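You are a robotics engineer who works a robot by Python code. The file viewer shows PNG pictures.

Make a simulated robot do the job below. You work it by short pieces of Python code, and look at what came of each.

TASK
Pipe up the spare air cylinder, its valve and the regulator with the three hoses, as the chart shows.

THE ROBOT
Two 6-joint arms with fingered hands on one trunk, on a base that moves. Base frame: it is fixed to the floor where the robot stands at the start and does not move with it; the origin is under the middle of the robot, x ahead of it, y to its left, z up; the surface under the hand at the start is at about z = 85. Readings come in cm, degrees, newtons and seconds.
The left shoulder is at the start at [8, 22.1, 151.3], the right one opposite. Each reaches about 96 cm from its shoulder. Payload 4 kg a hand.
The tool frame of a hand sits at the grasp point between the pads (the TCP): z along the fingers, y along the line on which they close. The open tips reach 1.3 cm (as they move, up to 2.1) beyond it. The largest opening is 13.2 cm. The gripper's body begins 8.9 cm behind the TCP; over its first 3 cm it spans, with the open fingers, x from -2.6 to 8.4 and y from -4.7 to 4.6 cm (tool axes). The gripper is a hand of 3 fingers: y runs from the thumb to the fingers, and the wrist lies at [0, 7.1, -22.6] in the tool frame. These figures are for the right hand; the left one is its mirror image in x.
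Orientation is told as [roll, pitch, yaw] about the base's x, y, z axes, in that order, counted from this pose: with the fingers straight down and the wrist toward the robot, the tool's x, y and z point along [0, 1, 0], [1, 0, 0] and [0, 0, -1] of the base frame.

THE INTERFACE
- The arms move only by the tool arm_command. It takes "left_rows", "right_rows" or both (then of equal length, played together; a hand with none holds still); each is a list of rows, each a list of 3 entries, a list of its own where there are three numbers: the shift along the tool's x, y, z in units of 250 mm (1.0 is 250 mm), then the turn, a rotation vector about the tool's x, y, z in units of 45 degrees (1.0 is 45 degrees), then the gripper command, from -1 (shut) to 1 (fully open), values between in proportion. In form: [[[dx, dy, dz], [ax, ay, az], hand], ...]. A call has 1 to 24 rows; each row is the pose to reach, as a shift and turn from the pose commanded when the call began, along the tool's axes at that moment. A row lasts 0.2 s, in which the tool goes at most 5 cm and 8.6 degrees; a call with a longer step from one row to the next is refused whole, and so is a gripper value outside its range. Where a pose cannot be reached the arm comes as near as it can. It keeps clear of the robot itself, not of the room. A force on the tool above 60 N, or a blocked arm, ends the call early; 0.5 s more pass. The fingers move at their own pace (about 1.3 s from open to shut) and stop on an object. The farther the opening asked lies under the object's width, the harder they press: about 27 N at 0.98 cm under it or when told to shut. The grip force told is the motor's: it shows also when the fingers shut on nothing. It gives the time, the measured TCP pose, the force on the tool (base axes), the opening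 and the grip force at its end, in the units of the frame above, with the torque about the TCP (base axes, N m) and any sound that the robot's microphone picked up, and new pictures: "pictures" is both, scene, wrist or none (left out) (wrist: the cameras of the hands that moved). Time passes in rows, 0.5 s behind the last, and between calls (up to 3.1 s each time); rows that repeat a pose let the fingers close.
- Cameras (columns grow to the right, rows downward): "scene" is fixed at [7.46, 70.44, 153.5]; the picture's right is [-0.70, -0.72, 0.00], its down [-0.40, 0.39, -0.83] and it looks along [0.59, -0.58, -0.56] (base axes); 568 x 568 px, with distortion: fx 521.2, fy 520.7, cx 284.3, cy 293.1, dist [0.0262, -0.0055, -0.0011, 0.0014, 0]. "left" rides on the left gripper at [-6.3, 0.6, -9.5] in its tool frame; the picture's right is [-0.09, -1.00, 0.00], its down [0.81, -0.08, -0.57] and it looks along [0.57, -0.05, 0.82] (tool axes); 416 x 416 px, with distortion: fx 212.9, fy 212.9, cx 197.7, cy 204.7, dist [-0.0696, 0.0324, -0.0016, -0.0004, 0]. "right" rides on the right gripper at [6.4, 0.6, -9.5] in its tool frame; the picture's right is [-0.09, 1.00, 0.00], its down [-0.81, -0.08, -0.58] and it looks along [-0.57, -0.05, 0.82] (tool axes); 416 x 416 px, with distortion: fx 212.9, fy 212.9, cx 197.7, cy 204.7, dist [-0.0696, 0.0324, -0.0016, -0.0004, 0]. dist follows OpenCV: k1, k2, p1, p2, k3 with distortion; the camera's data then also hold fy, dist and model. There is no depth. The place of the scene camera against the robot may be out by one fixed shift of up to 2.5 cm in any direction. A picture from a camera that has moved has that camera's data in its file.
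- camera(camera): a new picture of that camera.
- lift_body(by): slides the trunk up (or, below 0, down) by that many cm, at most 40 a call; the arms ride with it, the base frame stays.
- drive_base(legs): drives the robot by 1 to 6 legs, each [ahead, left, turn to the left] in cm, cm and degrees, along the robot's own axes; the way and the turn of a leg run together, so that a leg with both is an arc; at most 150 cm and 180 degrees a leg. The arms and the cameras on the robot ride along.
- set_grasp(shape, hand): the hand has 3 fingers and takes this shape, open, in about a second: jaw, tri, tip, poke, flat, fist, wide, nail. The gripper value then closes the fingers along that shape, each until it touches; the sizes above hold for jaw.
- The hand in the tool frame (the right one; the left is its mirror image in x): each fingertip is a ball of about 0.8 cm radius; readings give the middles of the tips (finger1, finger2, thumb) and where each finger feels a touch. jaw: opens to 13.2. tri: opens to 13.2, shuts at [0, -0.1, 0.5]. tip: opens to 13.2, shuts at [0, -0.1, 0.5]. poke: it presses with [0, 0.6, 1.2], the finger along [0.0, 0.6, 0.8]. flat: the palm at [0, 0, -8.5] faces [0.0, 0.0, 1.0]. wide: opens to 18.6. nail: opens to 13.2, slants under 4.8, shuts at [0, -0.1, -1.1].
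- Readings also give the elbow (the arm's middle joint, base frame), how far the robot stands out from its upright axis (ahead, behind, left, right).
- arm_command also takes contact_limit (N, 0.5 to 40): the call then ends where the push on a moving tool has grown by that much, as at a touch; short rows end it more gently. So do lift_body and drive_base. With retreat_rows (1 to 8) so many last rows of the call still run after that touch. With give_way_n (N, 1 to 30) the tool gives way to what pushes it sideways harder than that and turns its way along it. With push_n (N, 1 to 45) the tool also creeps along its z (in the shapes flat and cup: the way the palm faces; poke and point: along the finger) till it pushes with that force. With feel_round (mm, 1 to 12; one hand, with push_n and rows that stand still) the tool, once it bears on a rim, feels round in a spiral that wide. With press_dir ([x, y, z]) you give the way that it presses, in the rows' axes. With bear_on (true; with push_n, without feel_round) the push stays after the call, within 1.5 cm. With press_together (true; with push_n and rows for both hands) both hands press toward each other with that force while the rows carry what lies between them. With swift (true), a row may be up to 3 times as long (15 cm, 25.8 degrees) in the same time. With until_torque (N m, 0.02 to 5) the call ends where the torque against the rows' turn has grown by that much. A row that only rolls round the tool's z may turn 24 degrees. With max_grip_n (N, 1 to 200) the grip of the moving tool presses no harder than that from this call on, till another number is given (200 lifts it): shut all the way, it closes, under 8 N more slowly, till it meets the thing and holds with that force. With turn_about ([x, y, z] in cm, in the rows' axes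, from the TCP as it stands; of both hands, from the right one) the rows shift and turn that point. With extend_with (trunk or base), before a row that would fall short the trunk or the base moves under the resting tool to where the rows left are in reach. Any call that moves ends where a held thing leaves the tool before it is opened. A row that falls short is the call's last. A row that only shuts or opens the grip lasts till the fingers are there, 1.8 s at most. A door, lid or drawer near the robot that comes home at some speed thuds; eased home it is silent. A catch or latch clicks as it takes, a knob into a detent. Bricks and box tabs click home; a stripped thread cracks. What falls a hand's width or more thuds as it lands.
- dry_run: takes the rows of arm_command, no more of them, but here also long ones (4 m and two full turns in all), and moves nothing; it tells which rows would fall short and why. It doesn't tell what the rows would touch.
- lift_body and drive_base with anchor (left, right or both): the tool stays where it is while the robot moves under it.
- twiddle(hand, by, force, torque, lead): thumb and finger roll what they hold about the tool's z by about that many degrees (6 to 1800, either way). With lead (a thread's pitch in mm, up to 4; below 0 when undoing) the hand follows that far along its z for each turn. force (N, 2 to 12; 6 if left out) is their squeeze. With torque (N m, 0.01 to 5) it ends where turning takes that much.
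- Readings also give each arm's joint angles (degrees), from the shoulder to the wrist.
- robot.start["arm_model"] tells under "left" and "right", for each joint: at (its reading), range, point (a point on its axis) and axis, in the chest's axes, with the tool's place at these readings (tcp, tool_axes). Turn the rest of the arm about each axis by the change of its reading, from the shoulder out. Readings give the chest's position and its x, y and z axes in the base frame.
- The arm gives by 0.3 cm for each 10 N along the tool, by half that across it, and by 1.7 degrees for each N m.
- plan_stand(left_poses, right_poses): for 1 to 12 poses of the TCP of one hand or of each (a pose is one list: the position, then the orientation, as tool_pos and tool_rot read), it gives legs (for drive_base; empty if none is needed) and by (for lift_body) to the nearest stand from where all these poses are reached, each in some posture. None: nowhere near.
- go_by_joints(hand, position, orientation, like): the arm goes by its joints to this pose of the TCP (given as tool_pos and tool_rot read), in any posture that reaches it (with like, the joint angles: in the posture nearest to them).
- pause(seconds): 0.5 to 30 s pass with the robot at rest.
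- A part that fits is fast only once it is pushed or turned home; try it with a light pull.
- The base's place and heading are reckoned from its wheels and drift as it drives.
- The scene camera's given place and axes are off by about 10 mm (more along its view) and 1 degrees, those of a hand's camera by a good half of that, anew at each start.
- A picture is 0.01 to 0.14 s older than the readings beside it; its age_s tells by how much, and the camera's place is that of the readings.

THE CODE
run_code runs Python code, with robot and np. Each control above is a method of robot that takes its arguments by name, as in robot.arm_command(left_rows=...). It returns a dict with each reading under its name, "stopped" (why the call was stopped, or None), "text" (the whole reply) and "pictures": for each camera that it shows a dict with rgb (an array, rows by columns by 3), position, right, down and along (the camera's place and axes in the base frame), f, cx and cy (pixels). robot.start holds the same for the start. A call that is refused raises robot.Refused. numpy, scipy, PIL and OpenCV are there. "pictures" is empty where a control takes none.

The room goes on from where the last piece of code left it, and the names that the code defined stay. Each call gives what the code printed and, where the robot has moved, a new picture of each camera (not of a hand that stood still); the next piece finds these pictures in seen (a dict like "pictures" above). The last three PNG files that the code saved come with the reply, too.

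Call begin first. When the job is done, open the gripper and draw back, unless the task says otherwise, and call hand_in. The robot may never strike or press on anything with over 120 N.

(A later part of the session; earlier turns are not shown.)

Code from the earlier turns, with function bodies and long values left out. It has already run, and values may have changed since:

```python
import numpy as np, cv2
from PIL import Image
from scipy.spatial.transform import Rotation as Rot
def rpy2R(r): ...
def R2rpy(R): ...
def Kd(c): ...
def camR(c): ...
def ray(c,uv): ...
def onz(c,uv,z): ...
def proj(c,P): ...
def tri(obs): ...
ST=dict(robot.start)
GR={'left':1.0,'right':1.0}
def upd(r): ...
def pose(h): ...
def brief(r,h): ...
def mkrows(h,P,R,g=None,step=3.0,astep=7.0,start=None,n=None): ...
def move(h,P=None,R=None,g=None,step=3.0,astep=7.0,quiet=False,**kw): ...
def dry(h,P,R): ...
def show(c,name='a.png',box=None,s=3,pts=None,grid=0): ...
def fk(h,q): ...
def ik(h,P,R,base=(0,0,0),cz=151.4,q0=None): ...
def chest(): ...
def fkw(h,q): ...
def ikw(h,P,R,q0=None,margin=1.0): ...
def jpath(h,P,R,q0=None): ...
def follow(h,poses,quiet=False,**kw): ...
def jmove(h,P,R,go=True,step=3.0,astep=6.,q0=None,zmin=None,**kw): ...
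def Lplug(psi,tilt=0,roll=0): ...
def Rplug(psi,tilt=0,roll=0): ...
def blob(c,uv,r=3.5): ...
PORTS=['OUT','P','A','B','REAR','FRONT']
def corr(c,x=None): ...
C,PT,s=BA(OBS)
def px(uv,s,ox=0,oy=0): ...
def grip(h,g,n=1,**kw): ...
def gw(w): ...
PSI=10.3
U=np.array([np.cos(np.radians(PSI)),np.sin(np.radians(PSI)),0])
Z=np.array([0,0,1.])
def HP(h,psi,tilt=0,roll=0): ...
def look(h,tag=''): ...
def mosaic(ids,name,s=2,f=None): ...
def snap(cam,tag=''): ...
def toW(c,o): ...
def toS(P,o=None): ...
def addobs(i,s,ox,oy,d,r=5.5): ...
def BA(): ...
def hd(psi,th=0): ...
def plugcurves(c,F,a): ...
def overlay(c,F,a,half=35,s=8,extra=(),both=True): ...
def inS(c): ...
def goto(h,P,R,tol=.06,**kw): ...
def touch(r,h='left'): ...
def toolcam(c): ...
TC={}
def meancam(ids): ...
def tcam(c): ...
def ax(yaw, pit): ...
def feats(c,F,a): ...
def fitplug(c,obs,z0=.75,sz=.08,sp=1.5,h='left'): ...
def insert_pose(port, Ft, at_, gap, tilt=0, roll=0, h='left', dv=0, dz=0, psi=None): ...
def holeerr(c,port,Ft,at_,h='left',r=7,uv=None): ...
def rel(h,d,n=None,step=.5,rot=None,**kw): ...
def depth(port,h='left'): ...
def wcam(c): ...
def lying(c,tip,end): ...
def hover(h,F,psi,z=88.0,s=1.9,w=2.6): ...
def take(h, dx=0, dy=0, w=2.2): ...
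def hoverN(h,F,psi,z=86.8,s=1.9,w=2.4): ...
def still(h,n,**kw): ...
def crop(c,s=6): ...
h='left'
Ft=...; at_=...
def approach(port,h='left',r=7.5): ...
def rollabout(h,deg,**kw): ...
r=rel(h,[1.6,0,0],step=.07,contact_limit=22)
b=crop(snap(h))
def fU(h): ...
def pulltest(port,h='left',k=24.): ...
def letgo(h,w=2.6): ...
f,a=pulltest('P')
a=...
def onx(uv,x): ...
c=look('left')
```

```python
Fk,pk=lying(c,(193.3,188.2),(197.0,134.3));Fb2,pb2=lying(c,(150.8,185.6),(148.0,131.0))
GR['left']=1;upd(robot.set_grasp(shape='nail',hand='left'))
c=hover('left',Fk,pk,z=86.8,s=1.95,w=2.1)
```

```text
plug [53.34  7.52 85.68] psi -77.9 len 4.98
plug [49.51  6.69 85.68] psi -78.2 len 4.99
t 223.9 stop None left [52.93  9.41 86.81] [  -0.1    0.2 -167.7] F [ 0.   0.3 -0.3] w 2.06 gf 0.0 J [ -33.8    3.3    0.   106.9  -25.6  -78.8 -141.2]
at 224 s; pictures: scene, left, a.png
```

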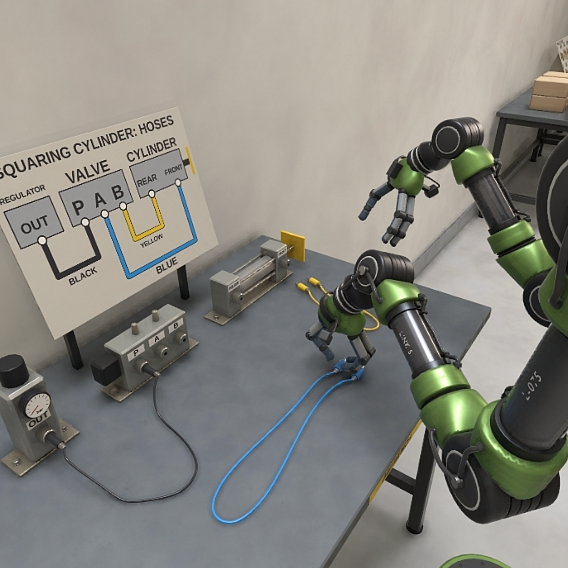

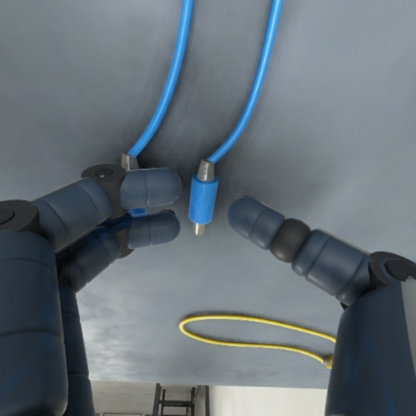

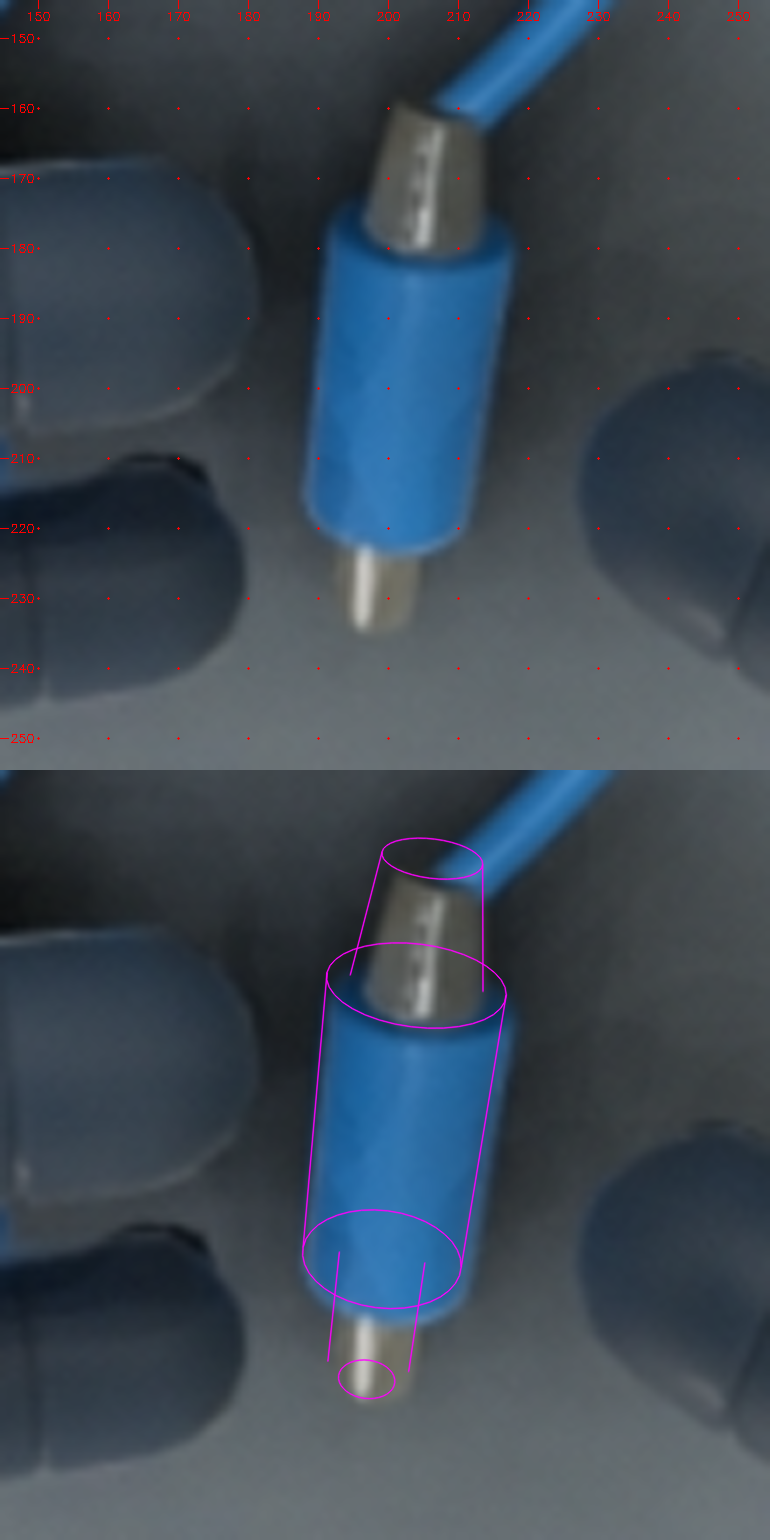

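```python
def takeN(h,dx=0,dy=0,close=True):
    p,R=pose(h);a=R[:,0]*(1 if h=='left' else -1);l=np.cross(Z,a);P=p+a*dx+l*dy
    P[2]=86.3;move(h,P,R,step=.5,quiet=True)
    p,R=pose(h);r=move(h,p-[0,0,1.9],R,step=.15,contact_limit=3)
    r=still(h,5,push_n=3);brief(r,h);touch(r,h);ims=[crop(snap(h))]
    if pose(h)[0][2]<85.03 and close:
        GR[h]=-1
        r=still(h,8,push_n=3,max_grip_n=5);brief(r,h);touch(r,h);ims.append(crop(snap(h)))
        p,R=pose(h);r=move(h,p+[0,0,.8],R,step=.8)
        r=still(h,6,max_grip_n=11);brief(r,h);touch(r,h);ims.append(crop(snap(h)))
    Image.fromarray(np.hstack(ims)).save('a.png')
takeN('left',.05,.15)
```

```text
t 227.0 stop stopped in row 7 (left hand): the force on the tool changed by as much as was asked; the commanded pose now lies on the row's line, as far along as the tool got left [52.95  9.46 85.66] [  -0.1    0.1 -167.7] F [-0.3 -0.7  1.9] w 2.07 gf 0.0 J [ -33.6    3.2    0.   105.   -25.7  -76.9 -140.4]
t 228.3 stop None left [52.91  9.42 85.5 ] [   0.     0.  -167.7] F [-0.4  0.6  3.9] w 2.08 gf 0.1 J [ -33.6    3.2    0.   104.8  -25.6  -76.8 -140.4]
['left_mean force: [0.19, 0.19, 2.62]', 'left_ft_torque: [-0.1, 0.11, -0.01]', 'left_fingertips: [[-1.2, 1.94, -0.98], [1.24, 1.81, -1.09], [-0.02, -1.97, -1.23]]', 'left_touch: [-, [1.15, 3.83, -0.92], -]']
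at 228 s; pictures: scene, left, a.png
```

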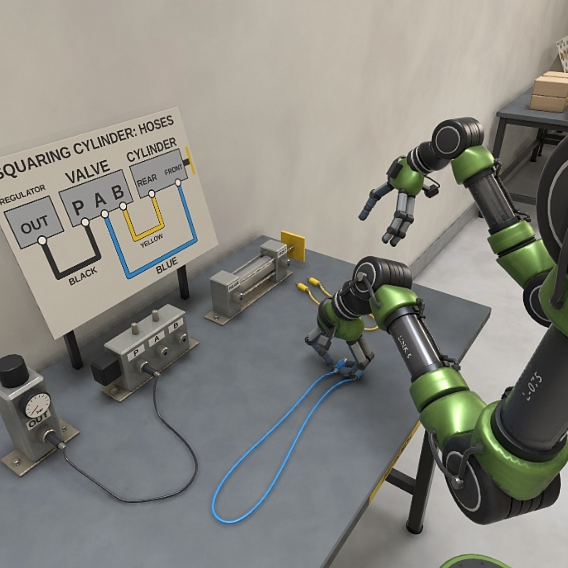

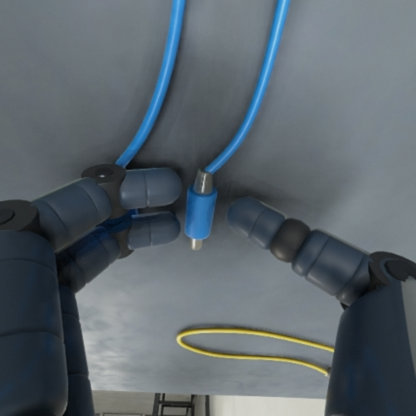

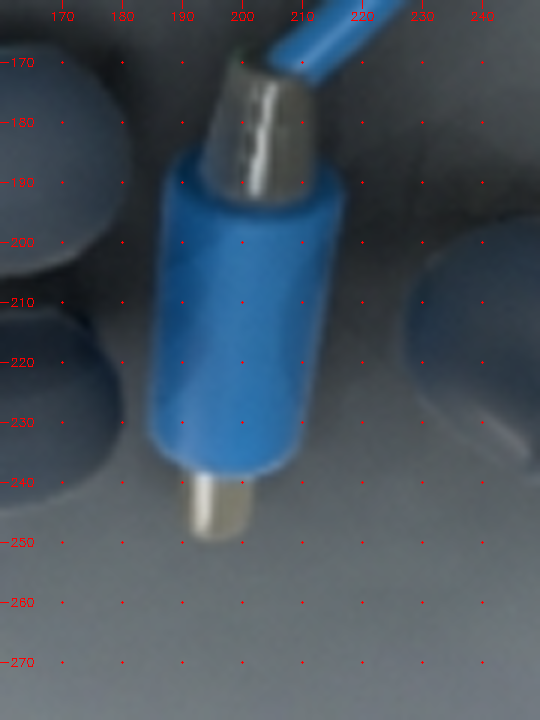

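```python
p,R=pose(h);a=R[:,0];l=np.cross(Z,a)
move(h,p+[0,0,.2],R,step=.2,quiet=True)
p,R=pose(h);move(h,p+l*1.0-[0,0,.15],R,step=.15,contact_limit=4)
p,R=pose(h);move(h,p+l*.8-[0,0,.4],R,step=.15,contact_limit=4)
p,R=pose(h);move(h,p-l*.3,R,step=.15,contact_limit=4)
p,R=pose(h);r=move(h,p-[0,0,.7],R,step=.15,contact_limit=3)
r=still(h,5,push_n=3);brief(r,h);touch(r,h);c=snap(h);Image.fromarray(crop(c,8)).save('a.png')
```

```text
t 230.7 stop None left [53.82  9.59 85.4 ] [  -0.1    0.1 -167.7] F [-0.2  0.3  0.1] w 2.07 gf 0.0 J [ -32.8    4.2    0.   103.5  -25.3  -76.1 -141. ]
t 232.3 stop None left [54.69  9.76 85.06] [  -0.1    0.2 -167.7] F [-0.5 -0.1  0.8] w 2.08 gf 0.1 J [ -32.1    5.     0.   101.9  -25.1  -75.1 -141.2]
t 233.2 stop None left [54.43  9.79 84.89] [  -0.1    0.2 -167.7] F [-0.6  0.3  0.4] w 2.06 gf 0.1 J [ -32.3    4.6    0.   102.2  -25.2  -75.1 -141. ]
t 234.5 stop stopped in row 4 (left hand): the force on the tool changed by as much as was asked; the commanded pose now lies on the row's line, as far along as the tool got left [54.38  9.76 84.89] [  -0.1    0.2 -167.7] F [-0.6  0.4  1. ] w 2.04 gf 0.1 J [ -32.3    4.6    0.   102.1  -25.3  -75.  -140.9]
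t 236.0 stop None left [54.4   9.79 84.86] [  -0.1    0.2 -167.7] F [-1.1 -0.2  1.4] w 2.18 gf 0.1 J [ -32.3    4.6    0.   102.   -25.2  -74.9 -140.9]
['left_mean force: [-0.27, 0.25, 2.2]', 'left_ft_torque: [-0.01, -0.04, 0.01]', 'left_fingertips: [[-1.2, 1.94, -0.98], [1.24, 1.88, -1.0], [-0.01, -2.01, -1.27]]', 'left_touch: [-, -, [0.07, -1.89, -0.21]]']
at 236 s; pictures: scene, left, a.png
```

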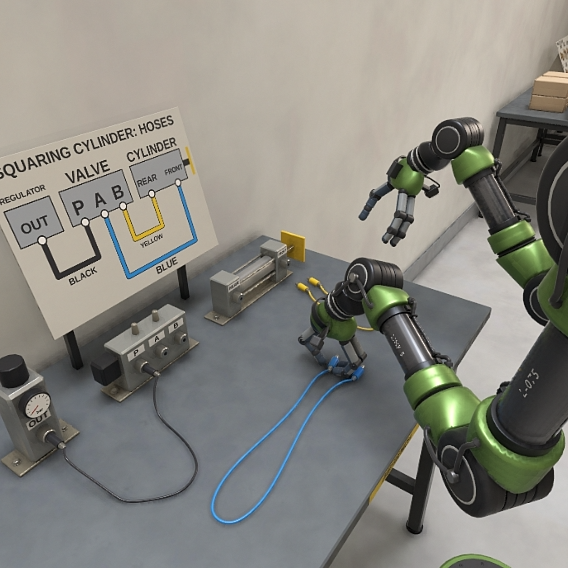

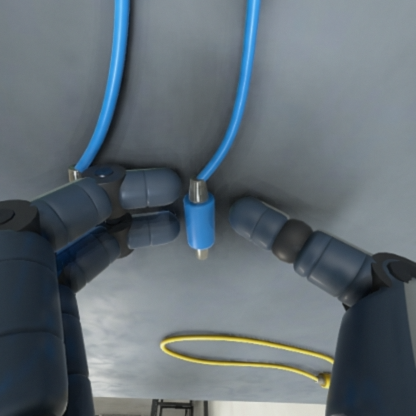

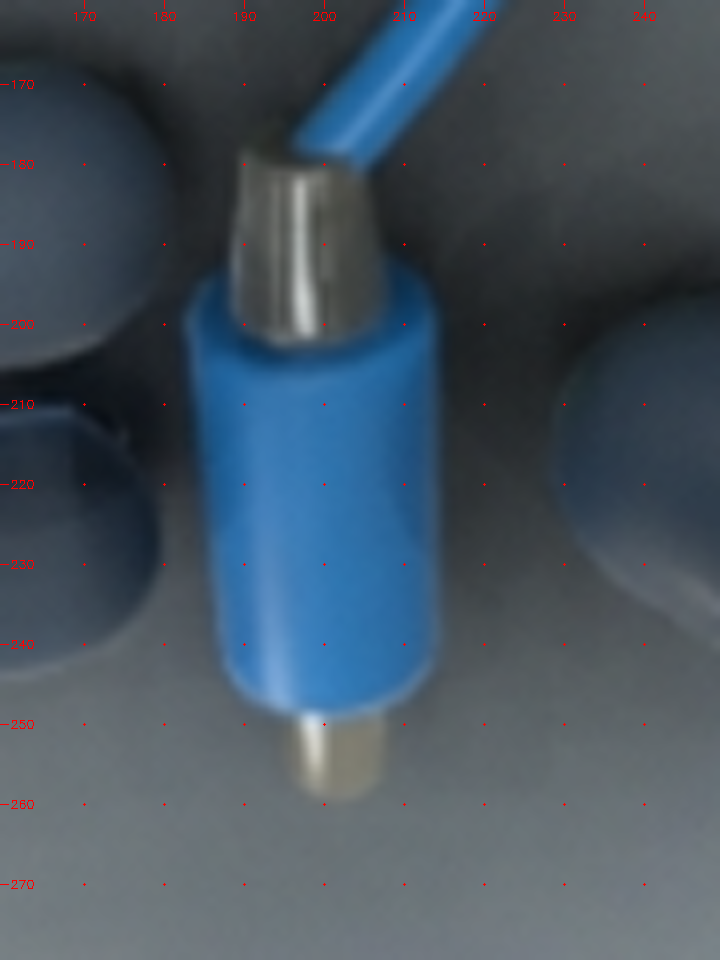

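```python
def closeN(h,dx=0,dy=0):
    p,R=pose(h);a=R[:,0]*(1 if h=='left' else -1);l=np.cross(Z,a)
    if dx or dy:
        move(h,p+[0,0,.2],R,step=.2,quiet=True);p,R=pose(h);move(h,p+a*dx+l*dy,R,step=.2,quiet=True)
        r=still(h,6,push_n=3);brief(r,h);touch(r,h)
    ims=[crop(snap(h))];GR[h]=-1
    r=still(h,8,push_n=3,max_grip_n=5);brief(r,h);touch(r,h);ims.append(crop(snap(h)))
    p,R=pose(h);r=move(h,p+[0,0,.8],R,step=.8)
    r=still(h,6,max_grip_n=11);brief(r,h);touch(r,h);ims.append(crop(snap(h)))
    Image.fromarray(np.hstack(ims)).save('a.png')
closeN('left',.2,-.1)
```

```text
t 238.9 stop None left [54.55  9.46 84.75] [  -0.1    0.3 -167.7] F [-0.2  0.5  2.8] w 2.08 gf 0.0 J [ -32.7    4.7    0.   101.9  -25.5  -74.9 -140.5]
['left_mean force: [0.37, 0.17, 2.16]', 'left_ft_torque: [0.01, -0.05, 0.0]', 'left_fingertips: [[-1.2, 1.94, -0.98], [1.24, 1.88, -1.0], [-0.04, -1.91, -1.23]]', 'left_touch: [-, -, [-0.01, -1.78, -0.1]]']
t 241.4 stop None left [54.53  9.49 84.7 ] [  -0.1    0.2 -167.7] F [-0.5 -0.1  3.5] w 0.85 gf 4.8 J [ -32.6    4.7    0.   101.8  -25.4  -74.9 -140.6]
['left_mean force: [0.14, -0.62, 2.66]', 'left_ft_torque: [0.02, 0.0, 0.02]', 'left_fingertips: [[-1.22, 1.17, -1.12], [1.16, 1.18, -1.08], [0.02, -1.35, -1.34]]', 'left_touch: [[-0.91, 0.76, -1.01], [1.12, 0.56, -1.01], [0.14, -0.7, -0.9]]']
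t 242.1 stop None left [54.39  9.6  85.47] [  -0.1    0.2 -167.7] F [-0.5 -0.9 -0.8] w 0.85 gf 4.5 J [ -32.6    4.8    0.   102.7  -25.3  -76.  -141.1]
t 243.4 stop None left [54.41  9.58 85.49] [  -0.1    0.2 -167.7] F [ 1.   0.  -1.1] w 0.72 gf 11.2 J [ -32.6    4.9    0.   102.7  -25.3  -76.  -141.1]
['left_mean force: [0.16, -0.22, -0.22]', 'left_ft_torque: [-0.01, 0.03, -0.02]', 'left_fingertips: [[-1.22, 1.17, -1.12], [1.16, 1.18, -1.08], [0.06, -1.27, -1.19]]', 'left_touch: [[-1.06, 0.63, -1.01], [1.05, 0.59, -0.96], [0.06, -0.59, -1.12]]']
at 243 s; pictures: scene, left, a.png
```

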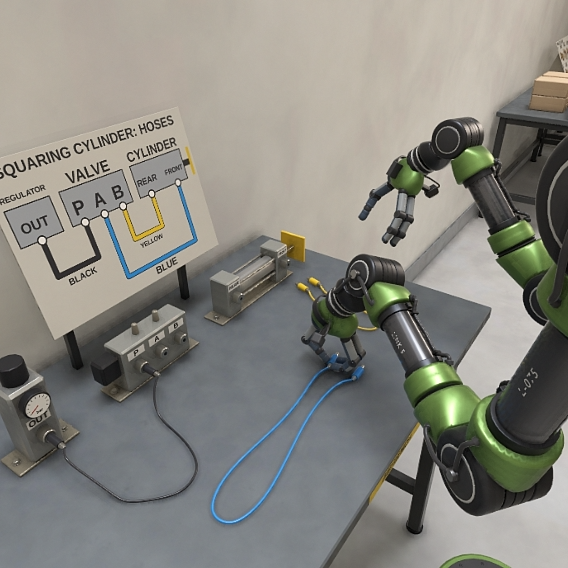

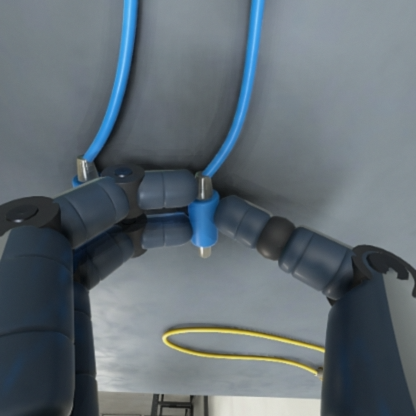

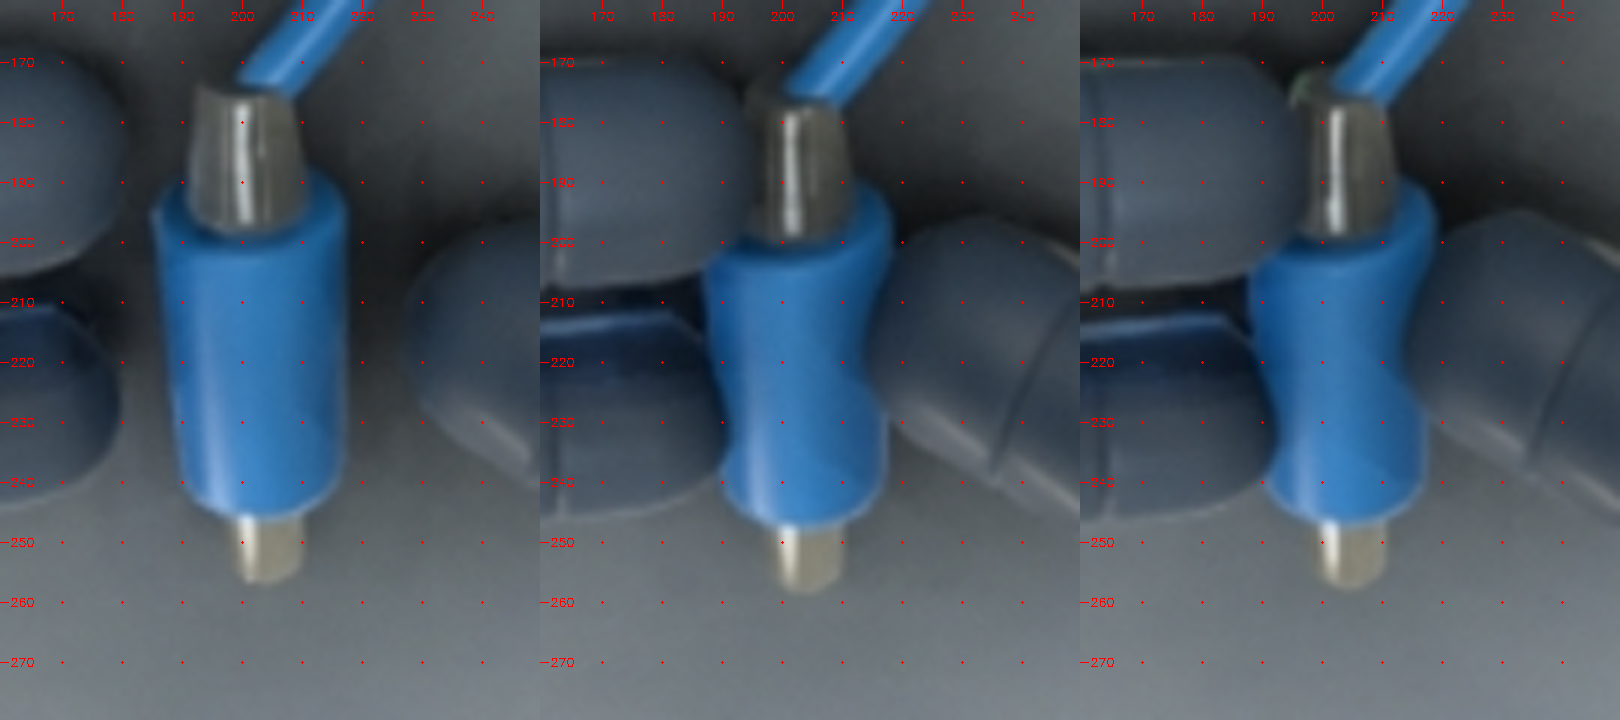

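```python
p,R=pose(h);move(h,p+[0,0,4.5],R,step=.8)
jmove('left',[62,22,90.5],Lplug(-35,0),zmin=89,step=2,astep=5)
Ft,at_=fitplug(tcam(c),dict(tip_v=258.0,tip_u=204.3,sf_v=246.6,sf_u=203.9,sr_v=202.5,sr_u=203.3,ce_v=176),z0=-.85,sz=.02,sp=1)
P,R=insert_pose('A',Ft,at_,3);print(P,R2rpy(R))
jmove('left',P-3*U+.3*Z,R,zmin=89,step=1.5,astep=5)
goto('left',P,R,step=1,tol=.15)
c=look('left');Image.fromarray(overlay(tcam(c),Ft,at_,half=50,s=7)).save('a.png');e=holeerr(c,'A',Ft,at_)
```

```text
t 245.2 stop None left [54.41  9.43 89.82] [  -0.1    0.2 -167.7] F [-0.5  0.2 -1. ] w 0.72 gf 10.9 J [ -32.6    6.6    0.   108.4  -24.7  -82.7 -144.3]
t 247.6 stop None left [61.79 22.02 90.56] [   0.    -0.2 -124.8] F [ 0.3  0.2 -0.1] w 0.71 gf 11.2 J [ -17.6   17.2    0.    95.4  -36.4  -93.9 -121.1]
fit [ 1.77 -0.31 -0.86 -6.9  -0.29] res [ 0.5  -0.12 -1.57  0.14 -1.23 -0.02  1.84 -0.47 -0.29]
[69.17 32.38 89.68] [ -0.29  -0.02 -86.6 ]
t 249.7 stop None left [66.4  31.76 89.9 ] [ -0.3   0.1 -87. ] F [ 0.4  0.3 -0.2] w 0.71 gf 10.7 J [  -7.2   29.1    0.    75.9  -41.6 -104.8  -96. ]
t 252.0 stop None left [69.13 32.27 89.67] [ -0.5  -0.4 -87. ] F [ 0.1 -0.6 -0.4] w 0.71 gf 11.0 J [  -6.4   33.9    0.    67.6  -40.4 -101.9  -94.3]
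uv [205.26 284.82] pred [204.49 285.34] hole-tip (U,V,Z) [ 2.89  0.02 -0.05] map [ 2.9  -0.03 -0.02]
at 252 s; pictures: scene, left, a.png
```

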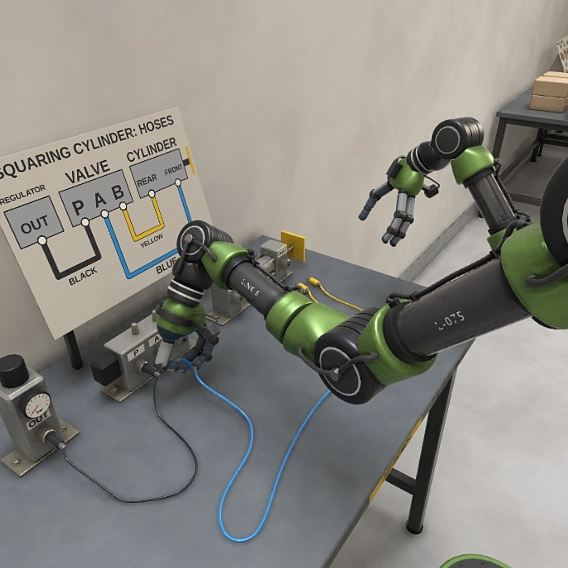

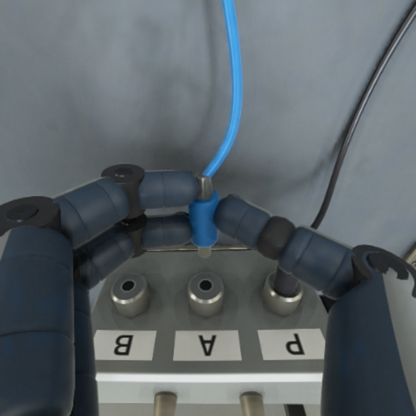

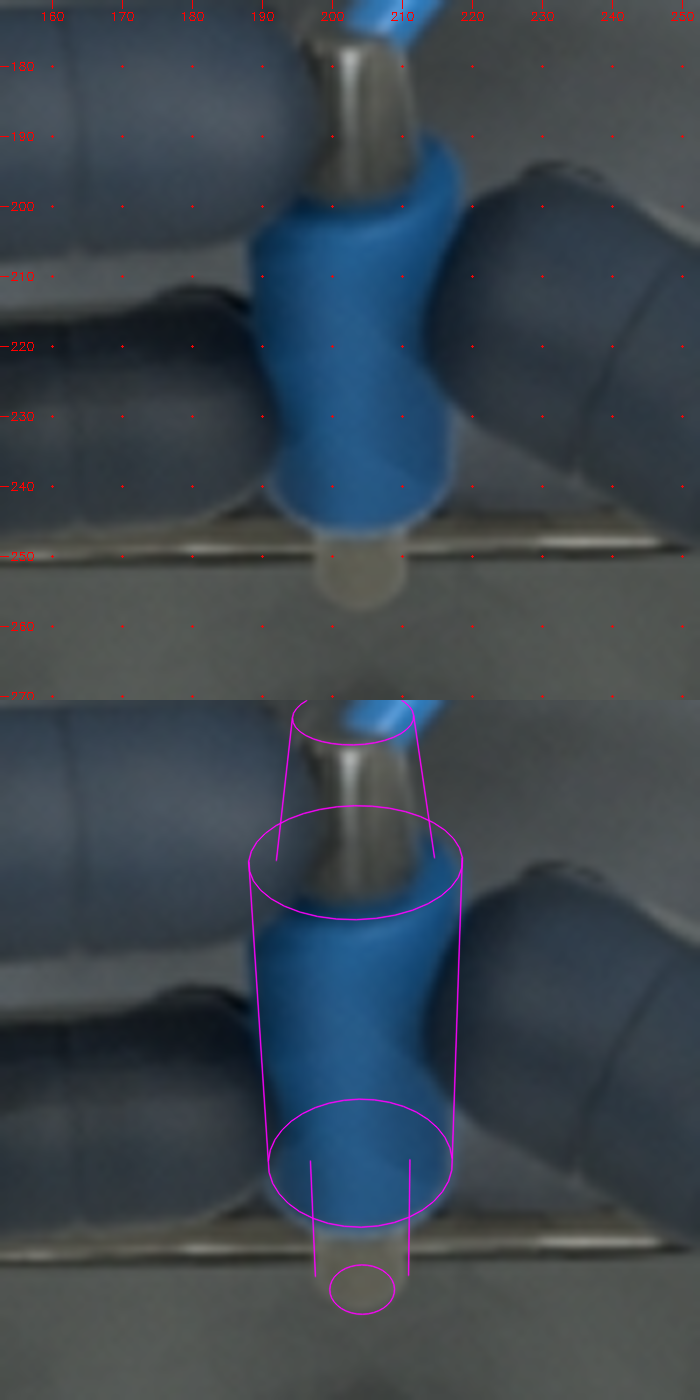

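```python
approach('A')
```

```text
uv [205.01 284.75] pred [204.18 285.31] hole-tip (U,V,Z) [ 2.88  0.   -0.05] map [ 2.9  -0.05 -0.02]
t 254.0 stop None left [70.44 32.64 89.83] [ -0.5  -0.5 -87. ] F [ 0.3  0.4 -0.1] w 0.73 gf 10.7 J [  -6.1   36.3    0.    63.5  -40.2 -100.4  -93.4]
uv [204.57 272.77] pred [204.25 272.  ] hole-tip (U,V,Z) [ 1.72 -0.01 -0.1 ] map [ 1.69 -0.03 -0.13]
t 255.3 stop None left [71.37 32.79 89.62] [ -0.5  -0.5 -87. ] F [ 0.3  0.3 -0.1] w 0.73 gf 11.0 J [ -6.   38.1   0.   60.4 -40.  -99.3 -92.7]
uv [204.57 263.  ] pred [204.36 264.39] hole-tip (U,V,Z) [0.69 0.01 0.01] map [ 0.74 -0.01  0.07]
t 259.5 stop stopped in row 14 (left hand): the force on the tool changed by as much as was asked; the commanded pose now lies on the row's line, as far along as the tool got left [72.63 33.07 89.57] [ -0.4  -0.5 -87. ] F [-0.3  0.1  0.1] w 0.73 gf 10.6 J [ -5.7  40.5   0.   56.  -39.8 -97.6 -91.5]
['left_mean force: [-0.05, 0.09, -0.17]', 'left_ft_torque: [-0.01, -0.01, 0.0]', 'left_fingertips: [[-1.22, 1.17, -1.12], [1.16, 1.18, -1.08], [0.02, -1.21, -1.18]]', 'left_touch: [[-0.98, 0.66, -1.02], [1.09, 0.63, -0.96], [0.07, -0.6, -1.1]]']
depth 0.53 V 0.04 Z -0.12
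at 260 s; pictures: scene, left, a.png
```

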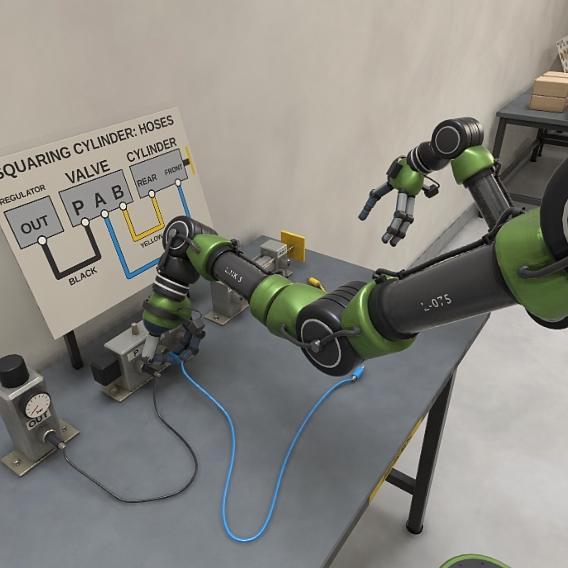

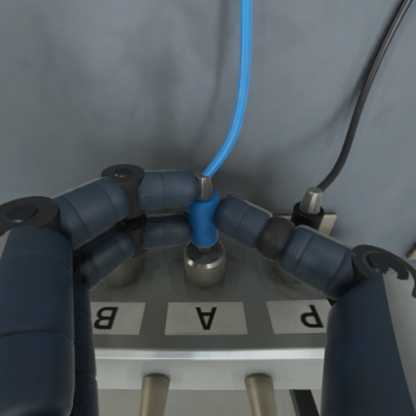

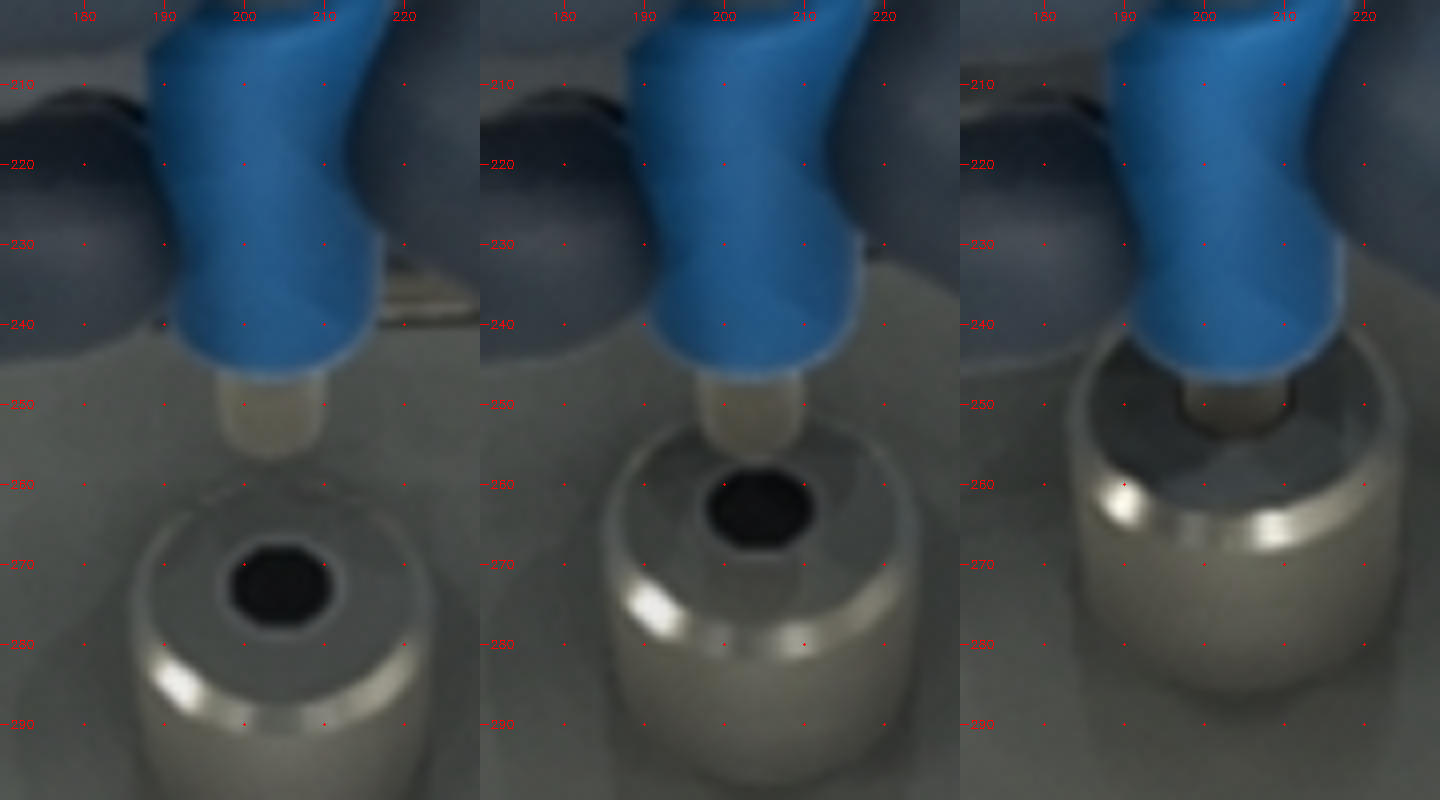

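```python
def home(port,h='left',d=1.65):
    r=still(h,4,max_grip_n=24);brief(r,h);touch(r,h)
    r=rel(h,[d,0,0],step=.07,contact_limit=22);touch(r,h);depth(port,h)
    Image.fromarray(crop(snap(h),8)).save('a.png');return 'snap' in r['text']
ok=home('A')
```

```text
t 261.0 stop None left [72.61 33.07 89.55] [ -0.5  -0.5 -87. ] F [-1.3  0.7 -1.2] w 0.79 gf 23.3 J [ -5.7  40.5   0.   56.  -39.8 -97.6 -91.5]
['left_mean force: [-0.18, 0.2, -0.26]', 'left_ft_torque: [0.0, -0.01, 0.0]', 'left_fingertips: [[-1.19, 1.02, -1.1], [1.15, 1.03, -1.08], [-0.04, -1.09, -1.39]]', 'left_touch: [[-0.93, 0.65, -0.95], [1.13, 0.62, -1.05], [0.12, -0.66, -1.07]]']
t 266.1 stop None left [73.52 33.23 89.61] [ -0.6  -0.4 -87.1] F [-18.2  -4.3  -0.6] w 0.8 gf 24.0 J [ -5.5  43.7   0.   49.8 -39.6 -95.4 -90.1]
['left_ft_torque: [0.06, -0.17, -0.04]', 'left_fingertips: [[-1.17, 1.22, -1.09], [1.24, 1.15, -1.17], [-0.04, -1.09, -1.39]]', 'left_touch: [[-0.88, 0.71, -0.85], [1.09, 0.68, -1.16], [0.07, -0.54, -1.28]]', 'heard: snap']
depth 1.44 V 0.04 Z -0.09
at 266 s; pictures: scene, left, a.png
```

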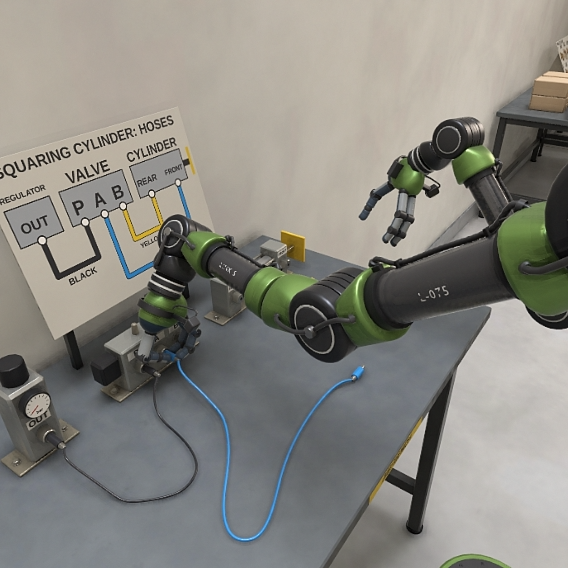

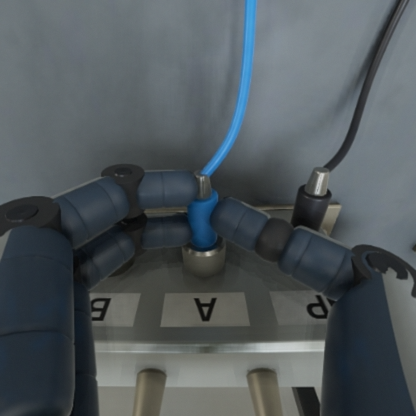

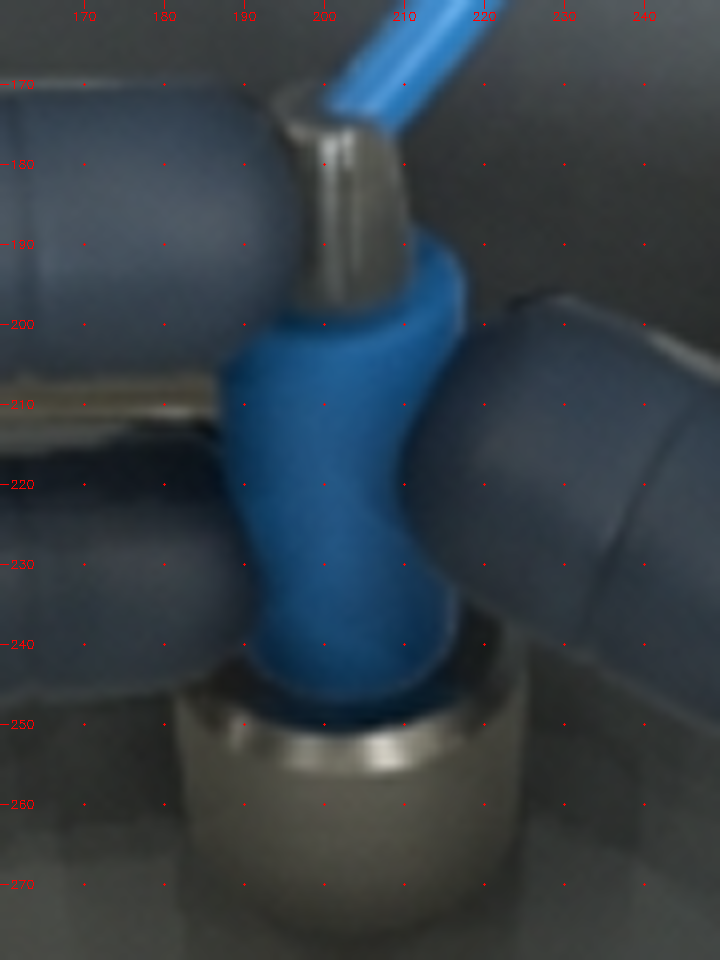

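```python
f,a=pulltest('A')
if f>4:
    c=letgo(h,2.0);a=np.hstack([a,crop(c)])
Image.fromarray(a).save('a.png')
TN={n:(toS(PT[n])-1.8*U-.85*Z,PSI-6) for n in PORTS}
TN.update(y1=((77.6,-6.8,84.7),-3),y2=((77.3,-10.7,84.7),-2),b2=((49,8.6,84.7),-78))
for base in [(5.6,4,5),(8,-10,5),(10,-20,5),(10,-25,10),(12,-30,5)]:
    for cz in(132,138):
        print(base,cz)
        for n in['y1','y2','B','REAR','FRONT','b2']:
            P,psi=TN[n];print('   ',n,*ik('left',P,Lplug(psi),base,cz,q0=[0,40,0,60,-30,-80,-100]),'|',*ik('right',P,Rplug(psi+(12 if n in PORTS else 0)),base,cz,q0=[0,40,0,60,-30,-80,-60]))
```

```text
.7]
t 274.1 stop None left [72.51 33.04 92.58] [ -0.4  -0.5 -86.9] F [1.1 0.1 0.1] w 2.04 gf 0.0 J [  -5.7   40.9    0.    60.2  -40.3 -101.1  -94.6]
t 275.4 stop None left [68.56 32.29 95.15] [ -0.3  -0.4 -86.9] F [0.3 0.5 0.3] w 2.04 gf 0.1 J [  -6.4   34.4    0.    76.   -42.  -108.4 -100.2]
(5.6, 4, 5) 132
    y1 [-36.48  65.25   0.    12.11 -34.13 -85.97 -55.98] 5.86 | [ -10.74   48.28    0.     43.19  -38.68 -103.24  -76.52] 0.0
    y2 [-38.91  65.49   0.    12.11 -32.83 -85.56 -52.61] 7.11 | [  -7.45   44.64    0.     50.    -39.69 -102.99  -81.98] 0.0
    B [  -9.88   45.04    0.     57.6   -41.18 -105.7   -91.41] 0.0 | [-37.5   69.03   0.    12.11 -35.06 -89.24 -60.37] 5.09
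    REAR [-23.9   68.19   0.    12.11 -36.35 -95.88 -65.56] 0.59 | [-25.28  68.08   0.    12.11 -38.51 -91.09 -73.03] 0.18
    FRONT [-35.06  69.46   0.    12.11 -32.08 -90.63 -52.9 ] 6.8 | [-10.55  49.05   0.    50.32 -40.32 -96.85 -96.77] 0.0
    b2 [ -37.79    0.41    0.    117.36  -26.83  -87.5  -141.4 ] 0.0 | [ -31.15    0.46    0.    108.81   21.12 -115.     38.09] 11.58
(5.6, 4, 5) 138
    y1 [-36.3   60.74   0.    12.11 -34.25 -79.58 -52.74] 7.34 | [-10.74  53.88   0.    22.04 -37.48 -90.98 -66.87] 0.0
    y2 [-38.74  61.02   0.    12.11 -32.92 -79.27 -49.57] 8.58 | [ -7.46  46.98   0.    35.52 -38.57 -93.56 -74.24] 0.0
    B [ -9.89  44.63   0.    48.35 -39.84 -98.35 -84.99] 0.0 | [-37.36  64.48   0.    12.11 -35.   -83.27 -57.14] 6.29
    REAR [-23.83  63.52   0.    12.11 -36.05 -89.61 -61.96] 1.82 | [-25.21  63.38   0.    12.11 -38.53 -84.9  -69.2 ] 1.42
    FRONT [-34.92  64.97   0.    12.11 -31.9  -84.7  -50.02] 7.97 | [-10.55  49.64   0.    39.18 -39.98 -88.78 -89.96] 0.0
    b2 [ -37.81   -2.24    0.    109.84  -27.41  -78.46 -136.71] 0.0 | [ -30.87    4.32    0.     96.52   19.37 -115.     34.56] 8.78
(8, -10, 5) 132
    y1 [-27.78  64.06   0.    12.11 -37.08 -90.74 -65.83] 0.5 | [-22.76  63.94   0.    12.11 -33.81 -97.68 -57.37] 0.1
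    y2 [-30.75  64.31   0.    12.11 -35.89 -91.43 -62.23] 1.39 | [ -19.93   51.03    0.     37.95  -36.6  -106.29  -68.24] 0.0
    B [   3.05   41.01    0.     64.99  -40.64 -100.   -103.37] 0.0 | [-45.27  69.56   0.    12.12 -32.16 -83.28 -50.92] 10.63
    REAR [ -12.79   47.63    0.     52.68  -40.72 -105.81  -87.58] 0.0 | [-35.25  68.83   0.    12.11 -35.81 -89.83 -62.76] 4.07
    FRONT [-26.5   68.57   0.    12.11 -35.5  -95.76 -62.98] 1.54 | [-22.52  58.1    0.    32.73 -39.48 -98.   -82.03] 0.0
    b2 [ -16.22  -11.14    0.    129.01  -14.82  -80.77 -159.32] 0.0 | [ -43.59   20.92    0.     83.98   30.99 -115.     55.07] 8.38
(8, -10, 5) 138
    y1 [-27.67  59.39   0.    12.11 -37.13 -83.96 -62.  ] 2.01 | [-22.68  59.31   0.    12.11 -33.44 -90.74 -53.85] 1.61
    y2 [-30.63  59.67   0.    12.11 -35.85 -84.67 -58.58] 2.89 | [-19.92  58.86   0.    12.11 -34.9  -90.93 -57.39] 0.34
    B [  3.05  39.89   0.    56.96 -39.96 -93.01 -97.41] 0.0 | [-45.1   65.22   0.    12.11 -32.22 -77.8  -48.23] 11.83
    REAR [-12.8   47.89   0.    42.19 -39.33 -97.97 -80.86] 0.0 | [-35.13  64.25   0.    12.11 -35.75 -83.8  -59.4 ] 5.27
    FRONT [-26.42  63.93   0.    12.11 -35.18 -89.54 -59.52] 2.74 | [-22.5   63.31   0.    12.11 -39.13 -85.06 -71.92] 0.48
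    b2 [ -16.24  -13.93    0.    121.01  -15.56  -70.35 -156.39] 0.0 | [ -43.45   27.11    0.     66.1    27.6  -115.     48.24] 5.1
(10, -20, 5) 132
    y1 [ -20.14   44.22    0.     50.8   -39.85 -101.8   -84.01] 0.0 | [-30.58  64.61   0.    12.11 -30.5  -97.81 -49.81] 2.29
    y2 [ -23.55   46.69    0.     46.23  -39.12 -102.97  -79.17] 0.0 | [-28.19  64.14   0.    12.11 -32.08 -98.92 -53.42] 0.72
    B [  12.56   41.52    0.     64.08  -38.87  -93.83 -110.18] 0.0 | [-49.98  69.71   0.    12.11 -30.3  -77.76 -44.77] 15.2
    REAR [  -3.85   42.17    0.     62.8   -41.29 -103.59  -97.55] 0.0 | [-41.43  69.29   0.    12.11 -33.64 -86.83 -55.74] 7.55
    FRONT [ -19.18   53.41    0.     41.96  -39.3  -106.1   -79.24] 0.0 | [-30.33  68.52   0.    12.11 -37.32 -91.93 -68.39] 1.45
    b2 [   1.32  -15.05    0.    132.04   -6.87  -77.11 -172.  ] 1.5 | [ -50.18   56.04    0.     25.61   29.17 -115.     48.74] 2.79
(10, -20, 5) 138
    y1 [-20.15  46.36   0.    36.72 -38.89 -92.56 -76.38] 0.0 | [-30.48  60.03   0.    12.11 -30.1  -90.89 -46.71] 3.76
    y2 [-23.56  50.35   0.    29.08 -37.97 -92.41 -70.69] 0.0 | [-28.11  59.54   0.    12.11 -31.64 -91.95 -50.09] 2.21
    B [  12.56   40.47    0.     55.93  -38.84  -86.66 -104.42] 0.0 | [-49.82  65.58   0.    12.12 -30.46 -72.85 -42.47] 16.43
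    REAR [ -3.85  41.24   0.    54.45 -40.21 -96.56 -91.4 ] 0.0 | [-41.28  64.83   0.    12.11 -33.62 -81.03 -52.76] 8.75
    FRONT [-19.18  56.55   0.    25.68 -37.7  -95.81 -70.92] 0.0 | [-30.24  63.86   0.    12.11 -37.23 -85.78 -64.75] 2.66
    b2 [   1.74  -17.64    0.    123.8    -6.61  -66.4  -172.  ] 1.19 | [ -50.07   44.38    0.     40.55   28.8  -113.73   47.98] 0.0
(10, -25, 10) 132
    y1 [-20.75  46.6    0.    46.39 -39.87 -97.43 -86.09] 0.0 | [-29.01  64.79   0.    12.11 -28.94 -98.35 -46.6 ] 2.91
    y2 [-24.17  48.49   0.    42.83 -39.4  -98.97 -81.59] 0.0 | [-26.79  64.3    0.    12.11 -30.56 -99.83 -50.15] 1.23
    B [  10.85   48.72    0.     50.69  -38.13  -87.   -108.85] 0.0 | [-47.23  69.73   0.    12.12 -29.36 -76.17 -42.24] 16.83
    REAR [ -4.82  46.86   0.    54.12 -40.44 -98.   -97.9 ] 0.0 | [-39.23  69.42   0.    12.11 -32.58 -86.19 -52.83] 8.72
    FRONT [ -20.03   56.82    0.     35.29  -39.28 -100.95  -80.41] 0.0 | [-28.75  68.65   0.    12.11 -36.41 -92.81 -65.31] 2.07
    b2 [   1.01  -11.04    0.    128.1    -7.9   -76.4  -172.  ] 3.55 | [ -48.47   51.69    0.     36.17   31.23 -115.     53.47] 0.66
(10, -25, 10) 138
    y1 [-20.76  50.19   0.    29.38 -39.53 -87.09 -77.52] 0.0 | [-28.91  60.23   0.    12.11 -28.52 -91.43 -43.69] 4.37
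    y2 [-24.18  54.46   0.    20.91 -38.9  -86.57 -71.52] 0.0 | [-26.71  59.72   0.    12.11 -30.08 -92.84 -46.99] 2.71
    B [  10.86   49.3     0.     39.58  -38.95  -78.75 -102.25] 0.0 | [-47.07  65.69   0.    12.11 -29.53 -71.48 -40.09] 18.07
    REAR [ -4.83  46.9    0.    44.04 -39.96 -90.33 -91.41] 0.0 | [-39.08  64.99   0.    12.11 -32.56 -80.48 -50.01] 9.91
    FRONT [-20.02  63.26   0.    12.11 -38.45 -87.3  -69.68] 0.28 | [-28.65  64.02   0.    12.11 -36.24 -86.67 -61.8 ] 3.28
    b2 [   1.    -13.56    0.    120.     -8.4   -65.97 -172.  ] 3.17 | [ -48.42   56.68    0.     16.48   28.55 -101.84   45.11] 0.0
(12, -30, 5) 132
    y1 [ -11.31   36.1     0.     65.31  -40.77 -101.01  -95.03] 0.0 | [-37.51  65.37   0.    12.11 -27.06 -95.67 -42.53] 5.25
    y2 [ -15.05   36.83    0.     64.05  -40.84 -103.64  -91.08] 0.0 | [-35.54  64.94   0.    12.11 -28.62 -97.63 -45.9 ] 3.44
    B [  21.73   45.39    0.     56.97  -36.63  -85.82 -115.24] 0.0 | [-54.01  69.72   0.    12.11 -28.77 -71.71 -39.28] 20.35
    REAR [   5.62   40.33    0.     66.13  -40.28  -98.76 -105.57] 0.0 | [-46.73  69.59   0.    12.11 -31.57 -82.14 -49.16] 11.68
    FRONT [ -10.78   44.34    0.     59.16  -41.36 -106.92  -91.31] 0.0 | [-37.23  69.07   0.    12.11 -35.19 -90.4  -61.07] 4.44
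    b2 [  11.73  -15.86    0.    130.98  -11.03  -72.79 -172.  ] 6.51 | [ -56.13   64.47    0.     12.12   29.87 -100.38   48.18] 1.52
(12, -30, 5) 138
    y1 [-11.31  36.03   0.    55.43 -39.95 -93.42 -88.54] 0.0 | [-37.4   60.86   0.    12.11 -26.74 -88.91 -39.9 ] 6.68
    y2 [-15.05  36.89   0.    53.95 -39.71 -95.97 -84.48] 0.0 | [-35.44  60.39   0.    12.11 -28.23 -90.75 -43.04] 4.89
    B [  21.74   45.05    0.     47.59  -37.46  -78.06 -109.34] 0.0 | [-53.87  65.87   0.    12.11 -28.99 -67.56 -37.36] 21.63
    REAR [  5.62  39.13   0.    58.23 -39.74 -91.78 -99.7 ] 0.0 | [-46.57  65.28   0.    12.12 -31.65 -76.77 -46.58] 12.89
    FRONT [-10.79  43.72   0.    50.28 -39.89 -99.71 -84.96] 0.0 | [-37.1   64.5    0.    12.11 -35.08 -84.39 -57.79] 5.63
    b2 [  11.65  -18.01    0.    122.49  -12.03  -62.56 -172.  ] 6.01 | [-56.23  59.89   0.    12.12  29.37 -93.36  45.13] 2.99
at 276 s; pictures: scene, left, a.png
```

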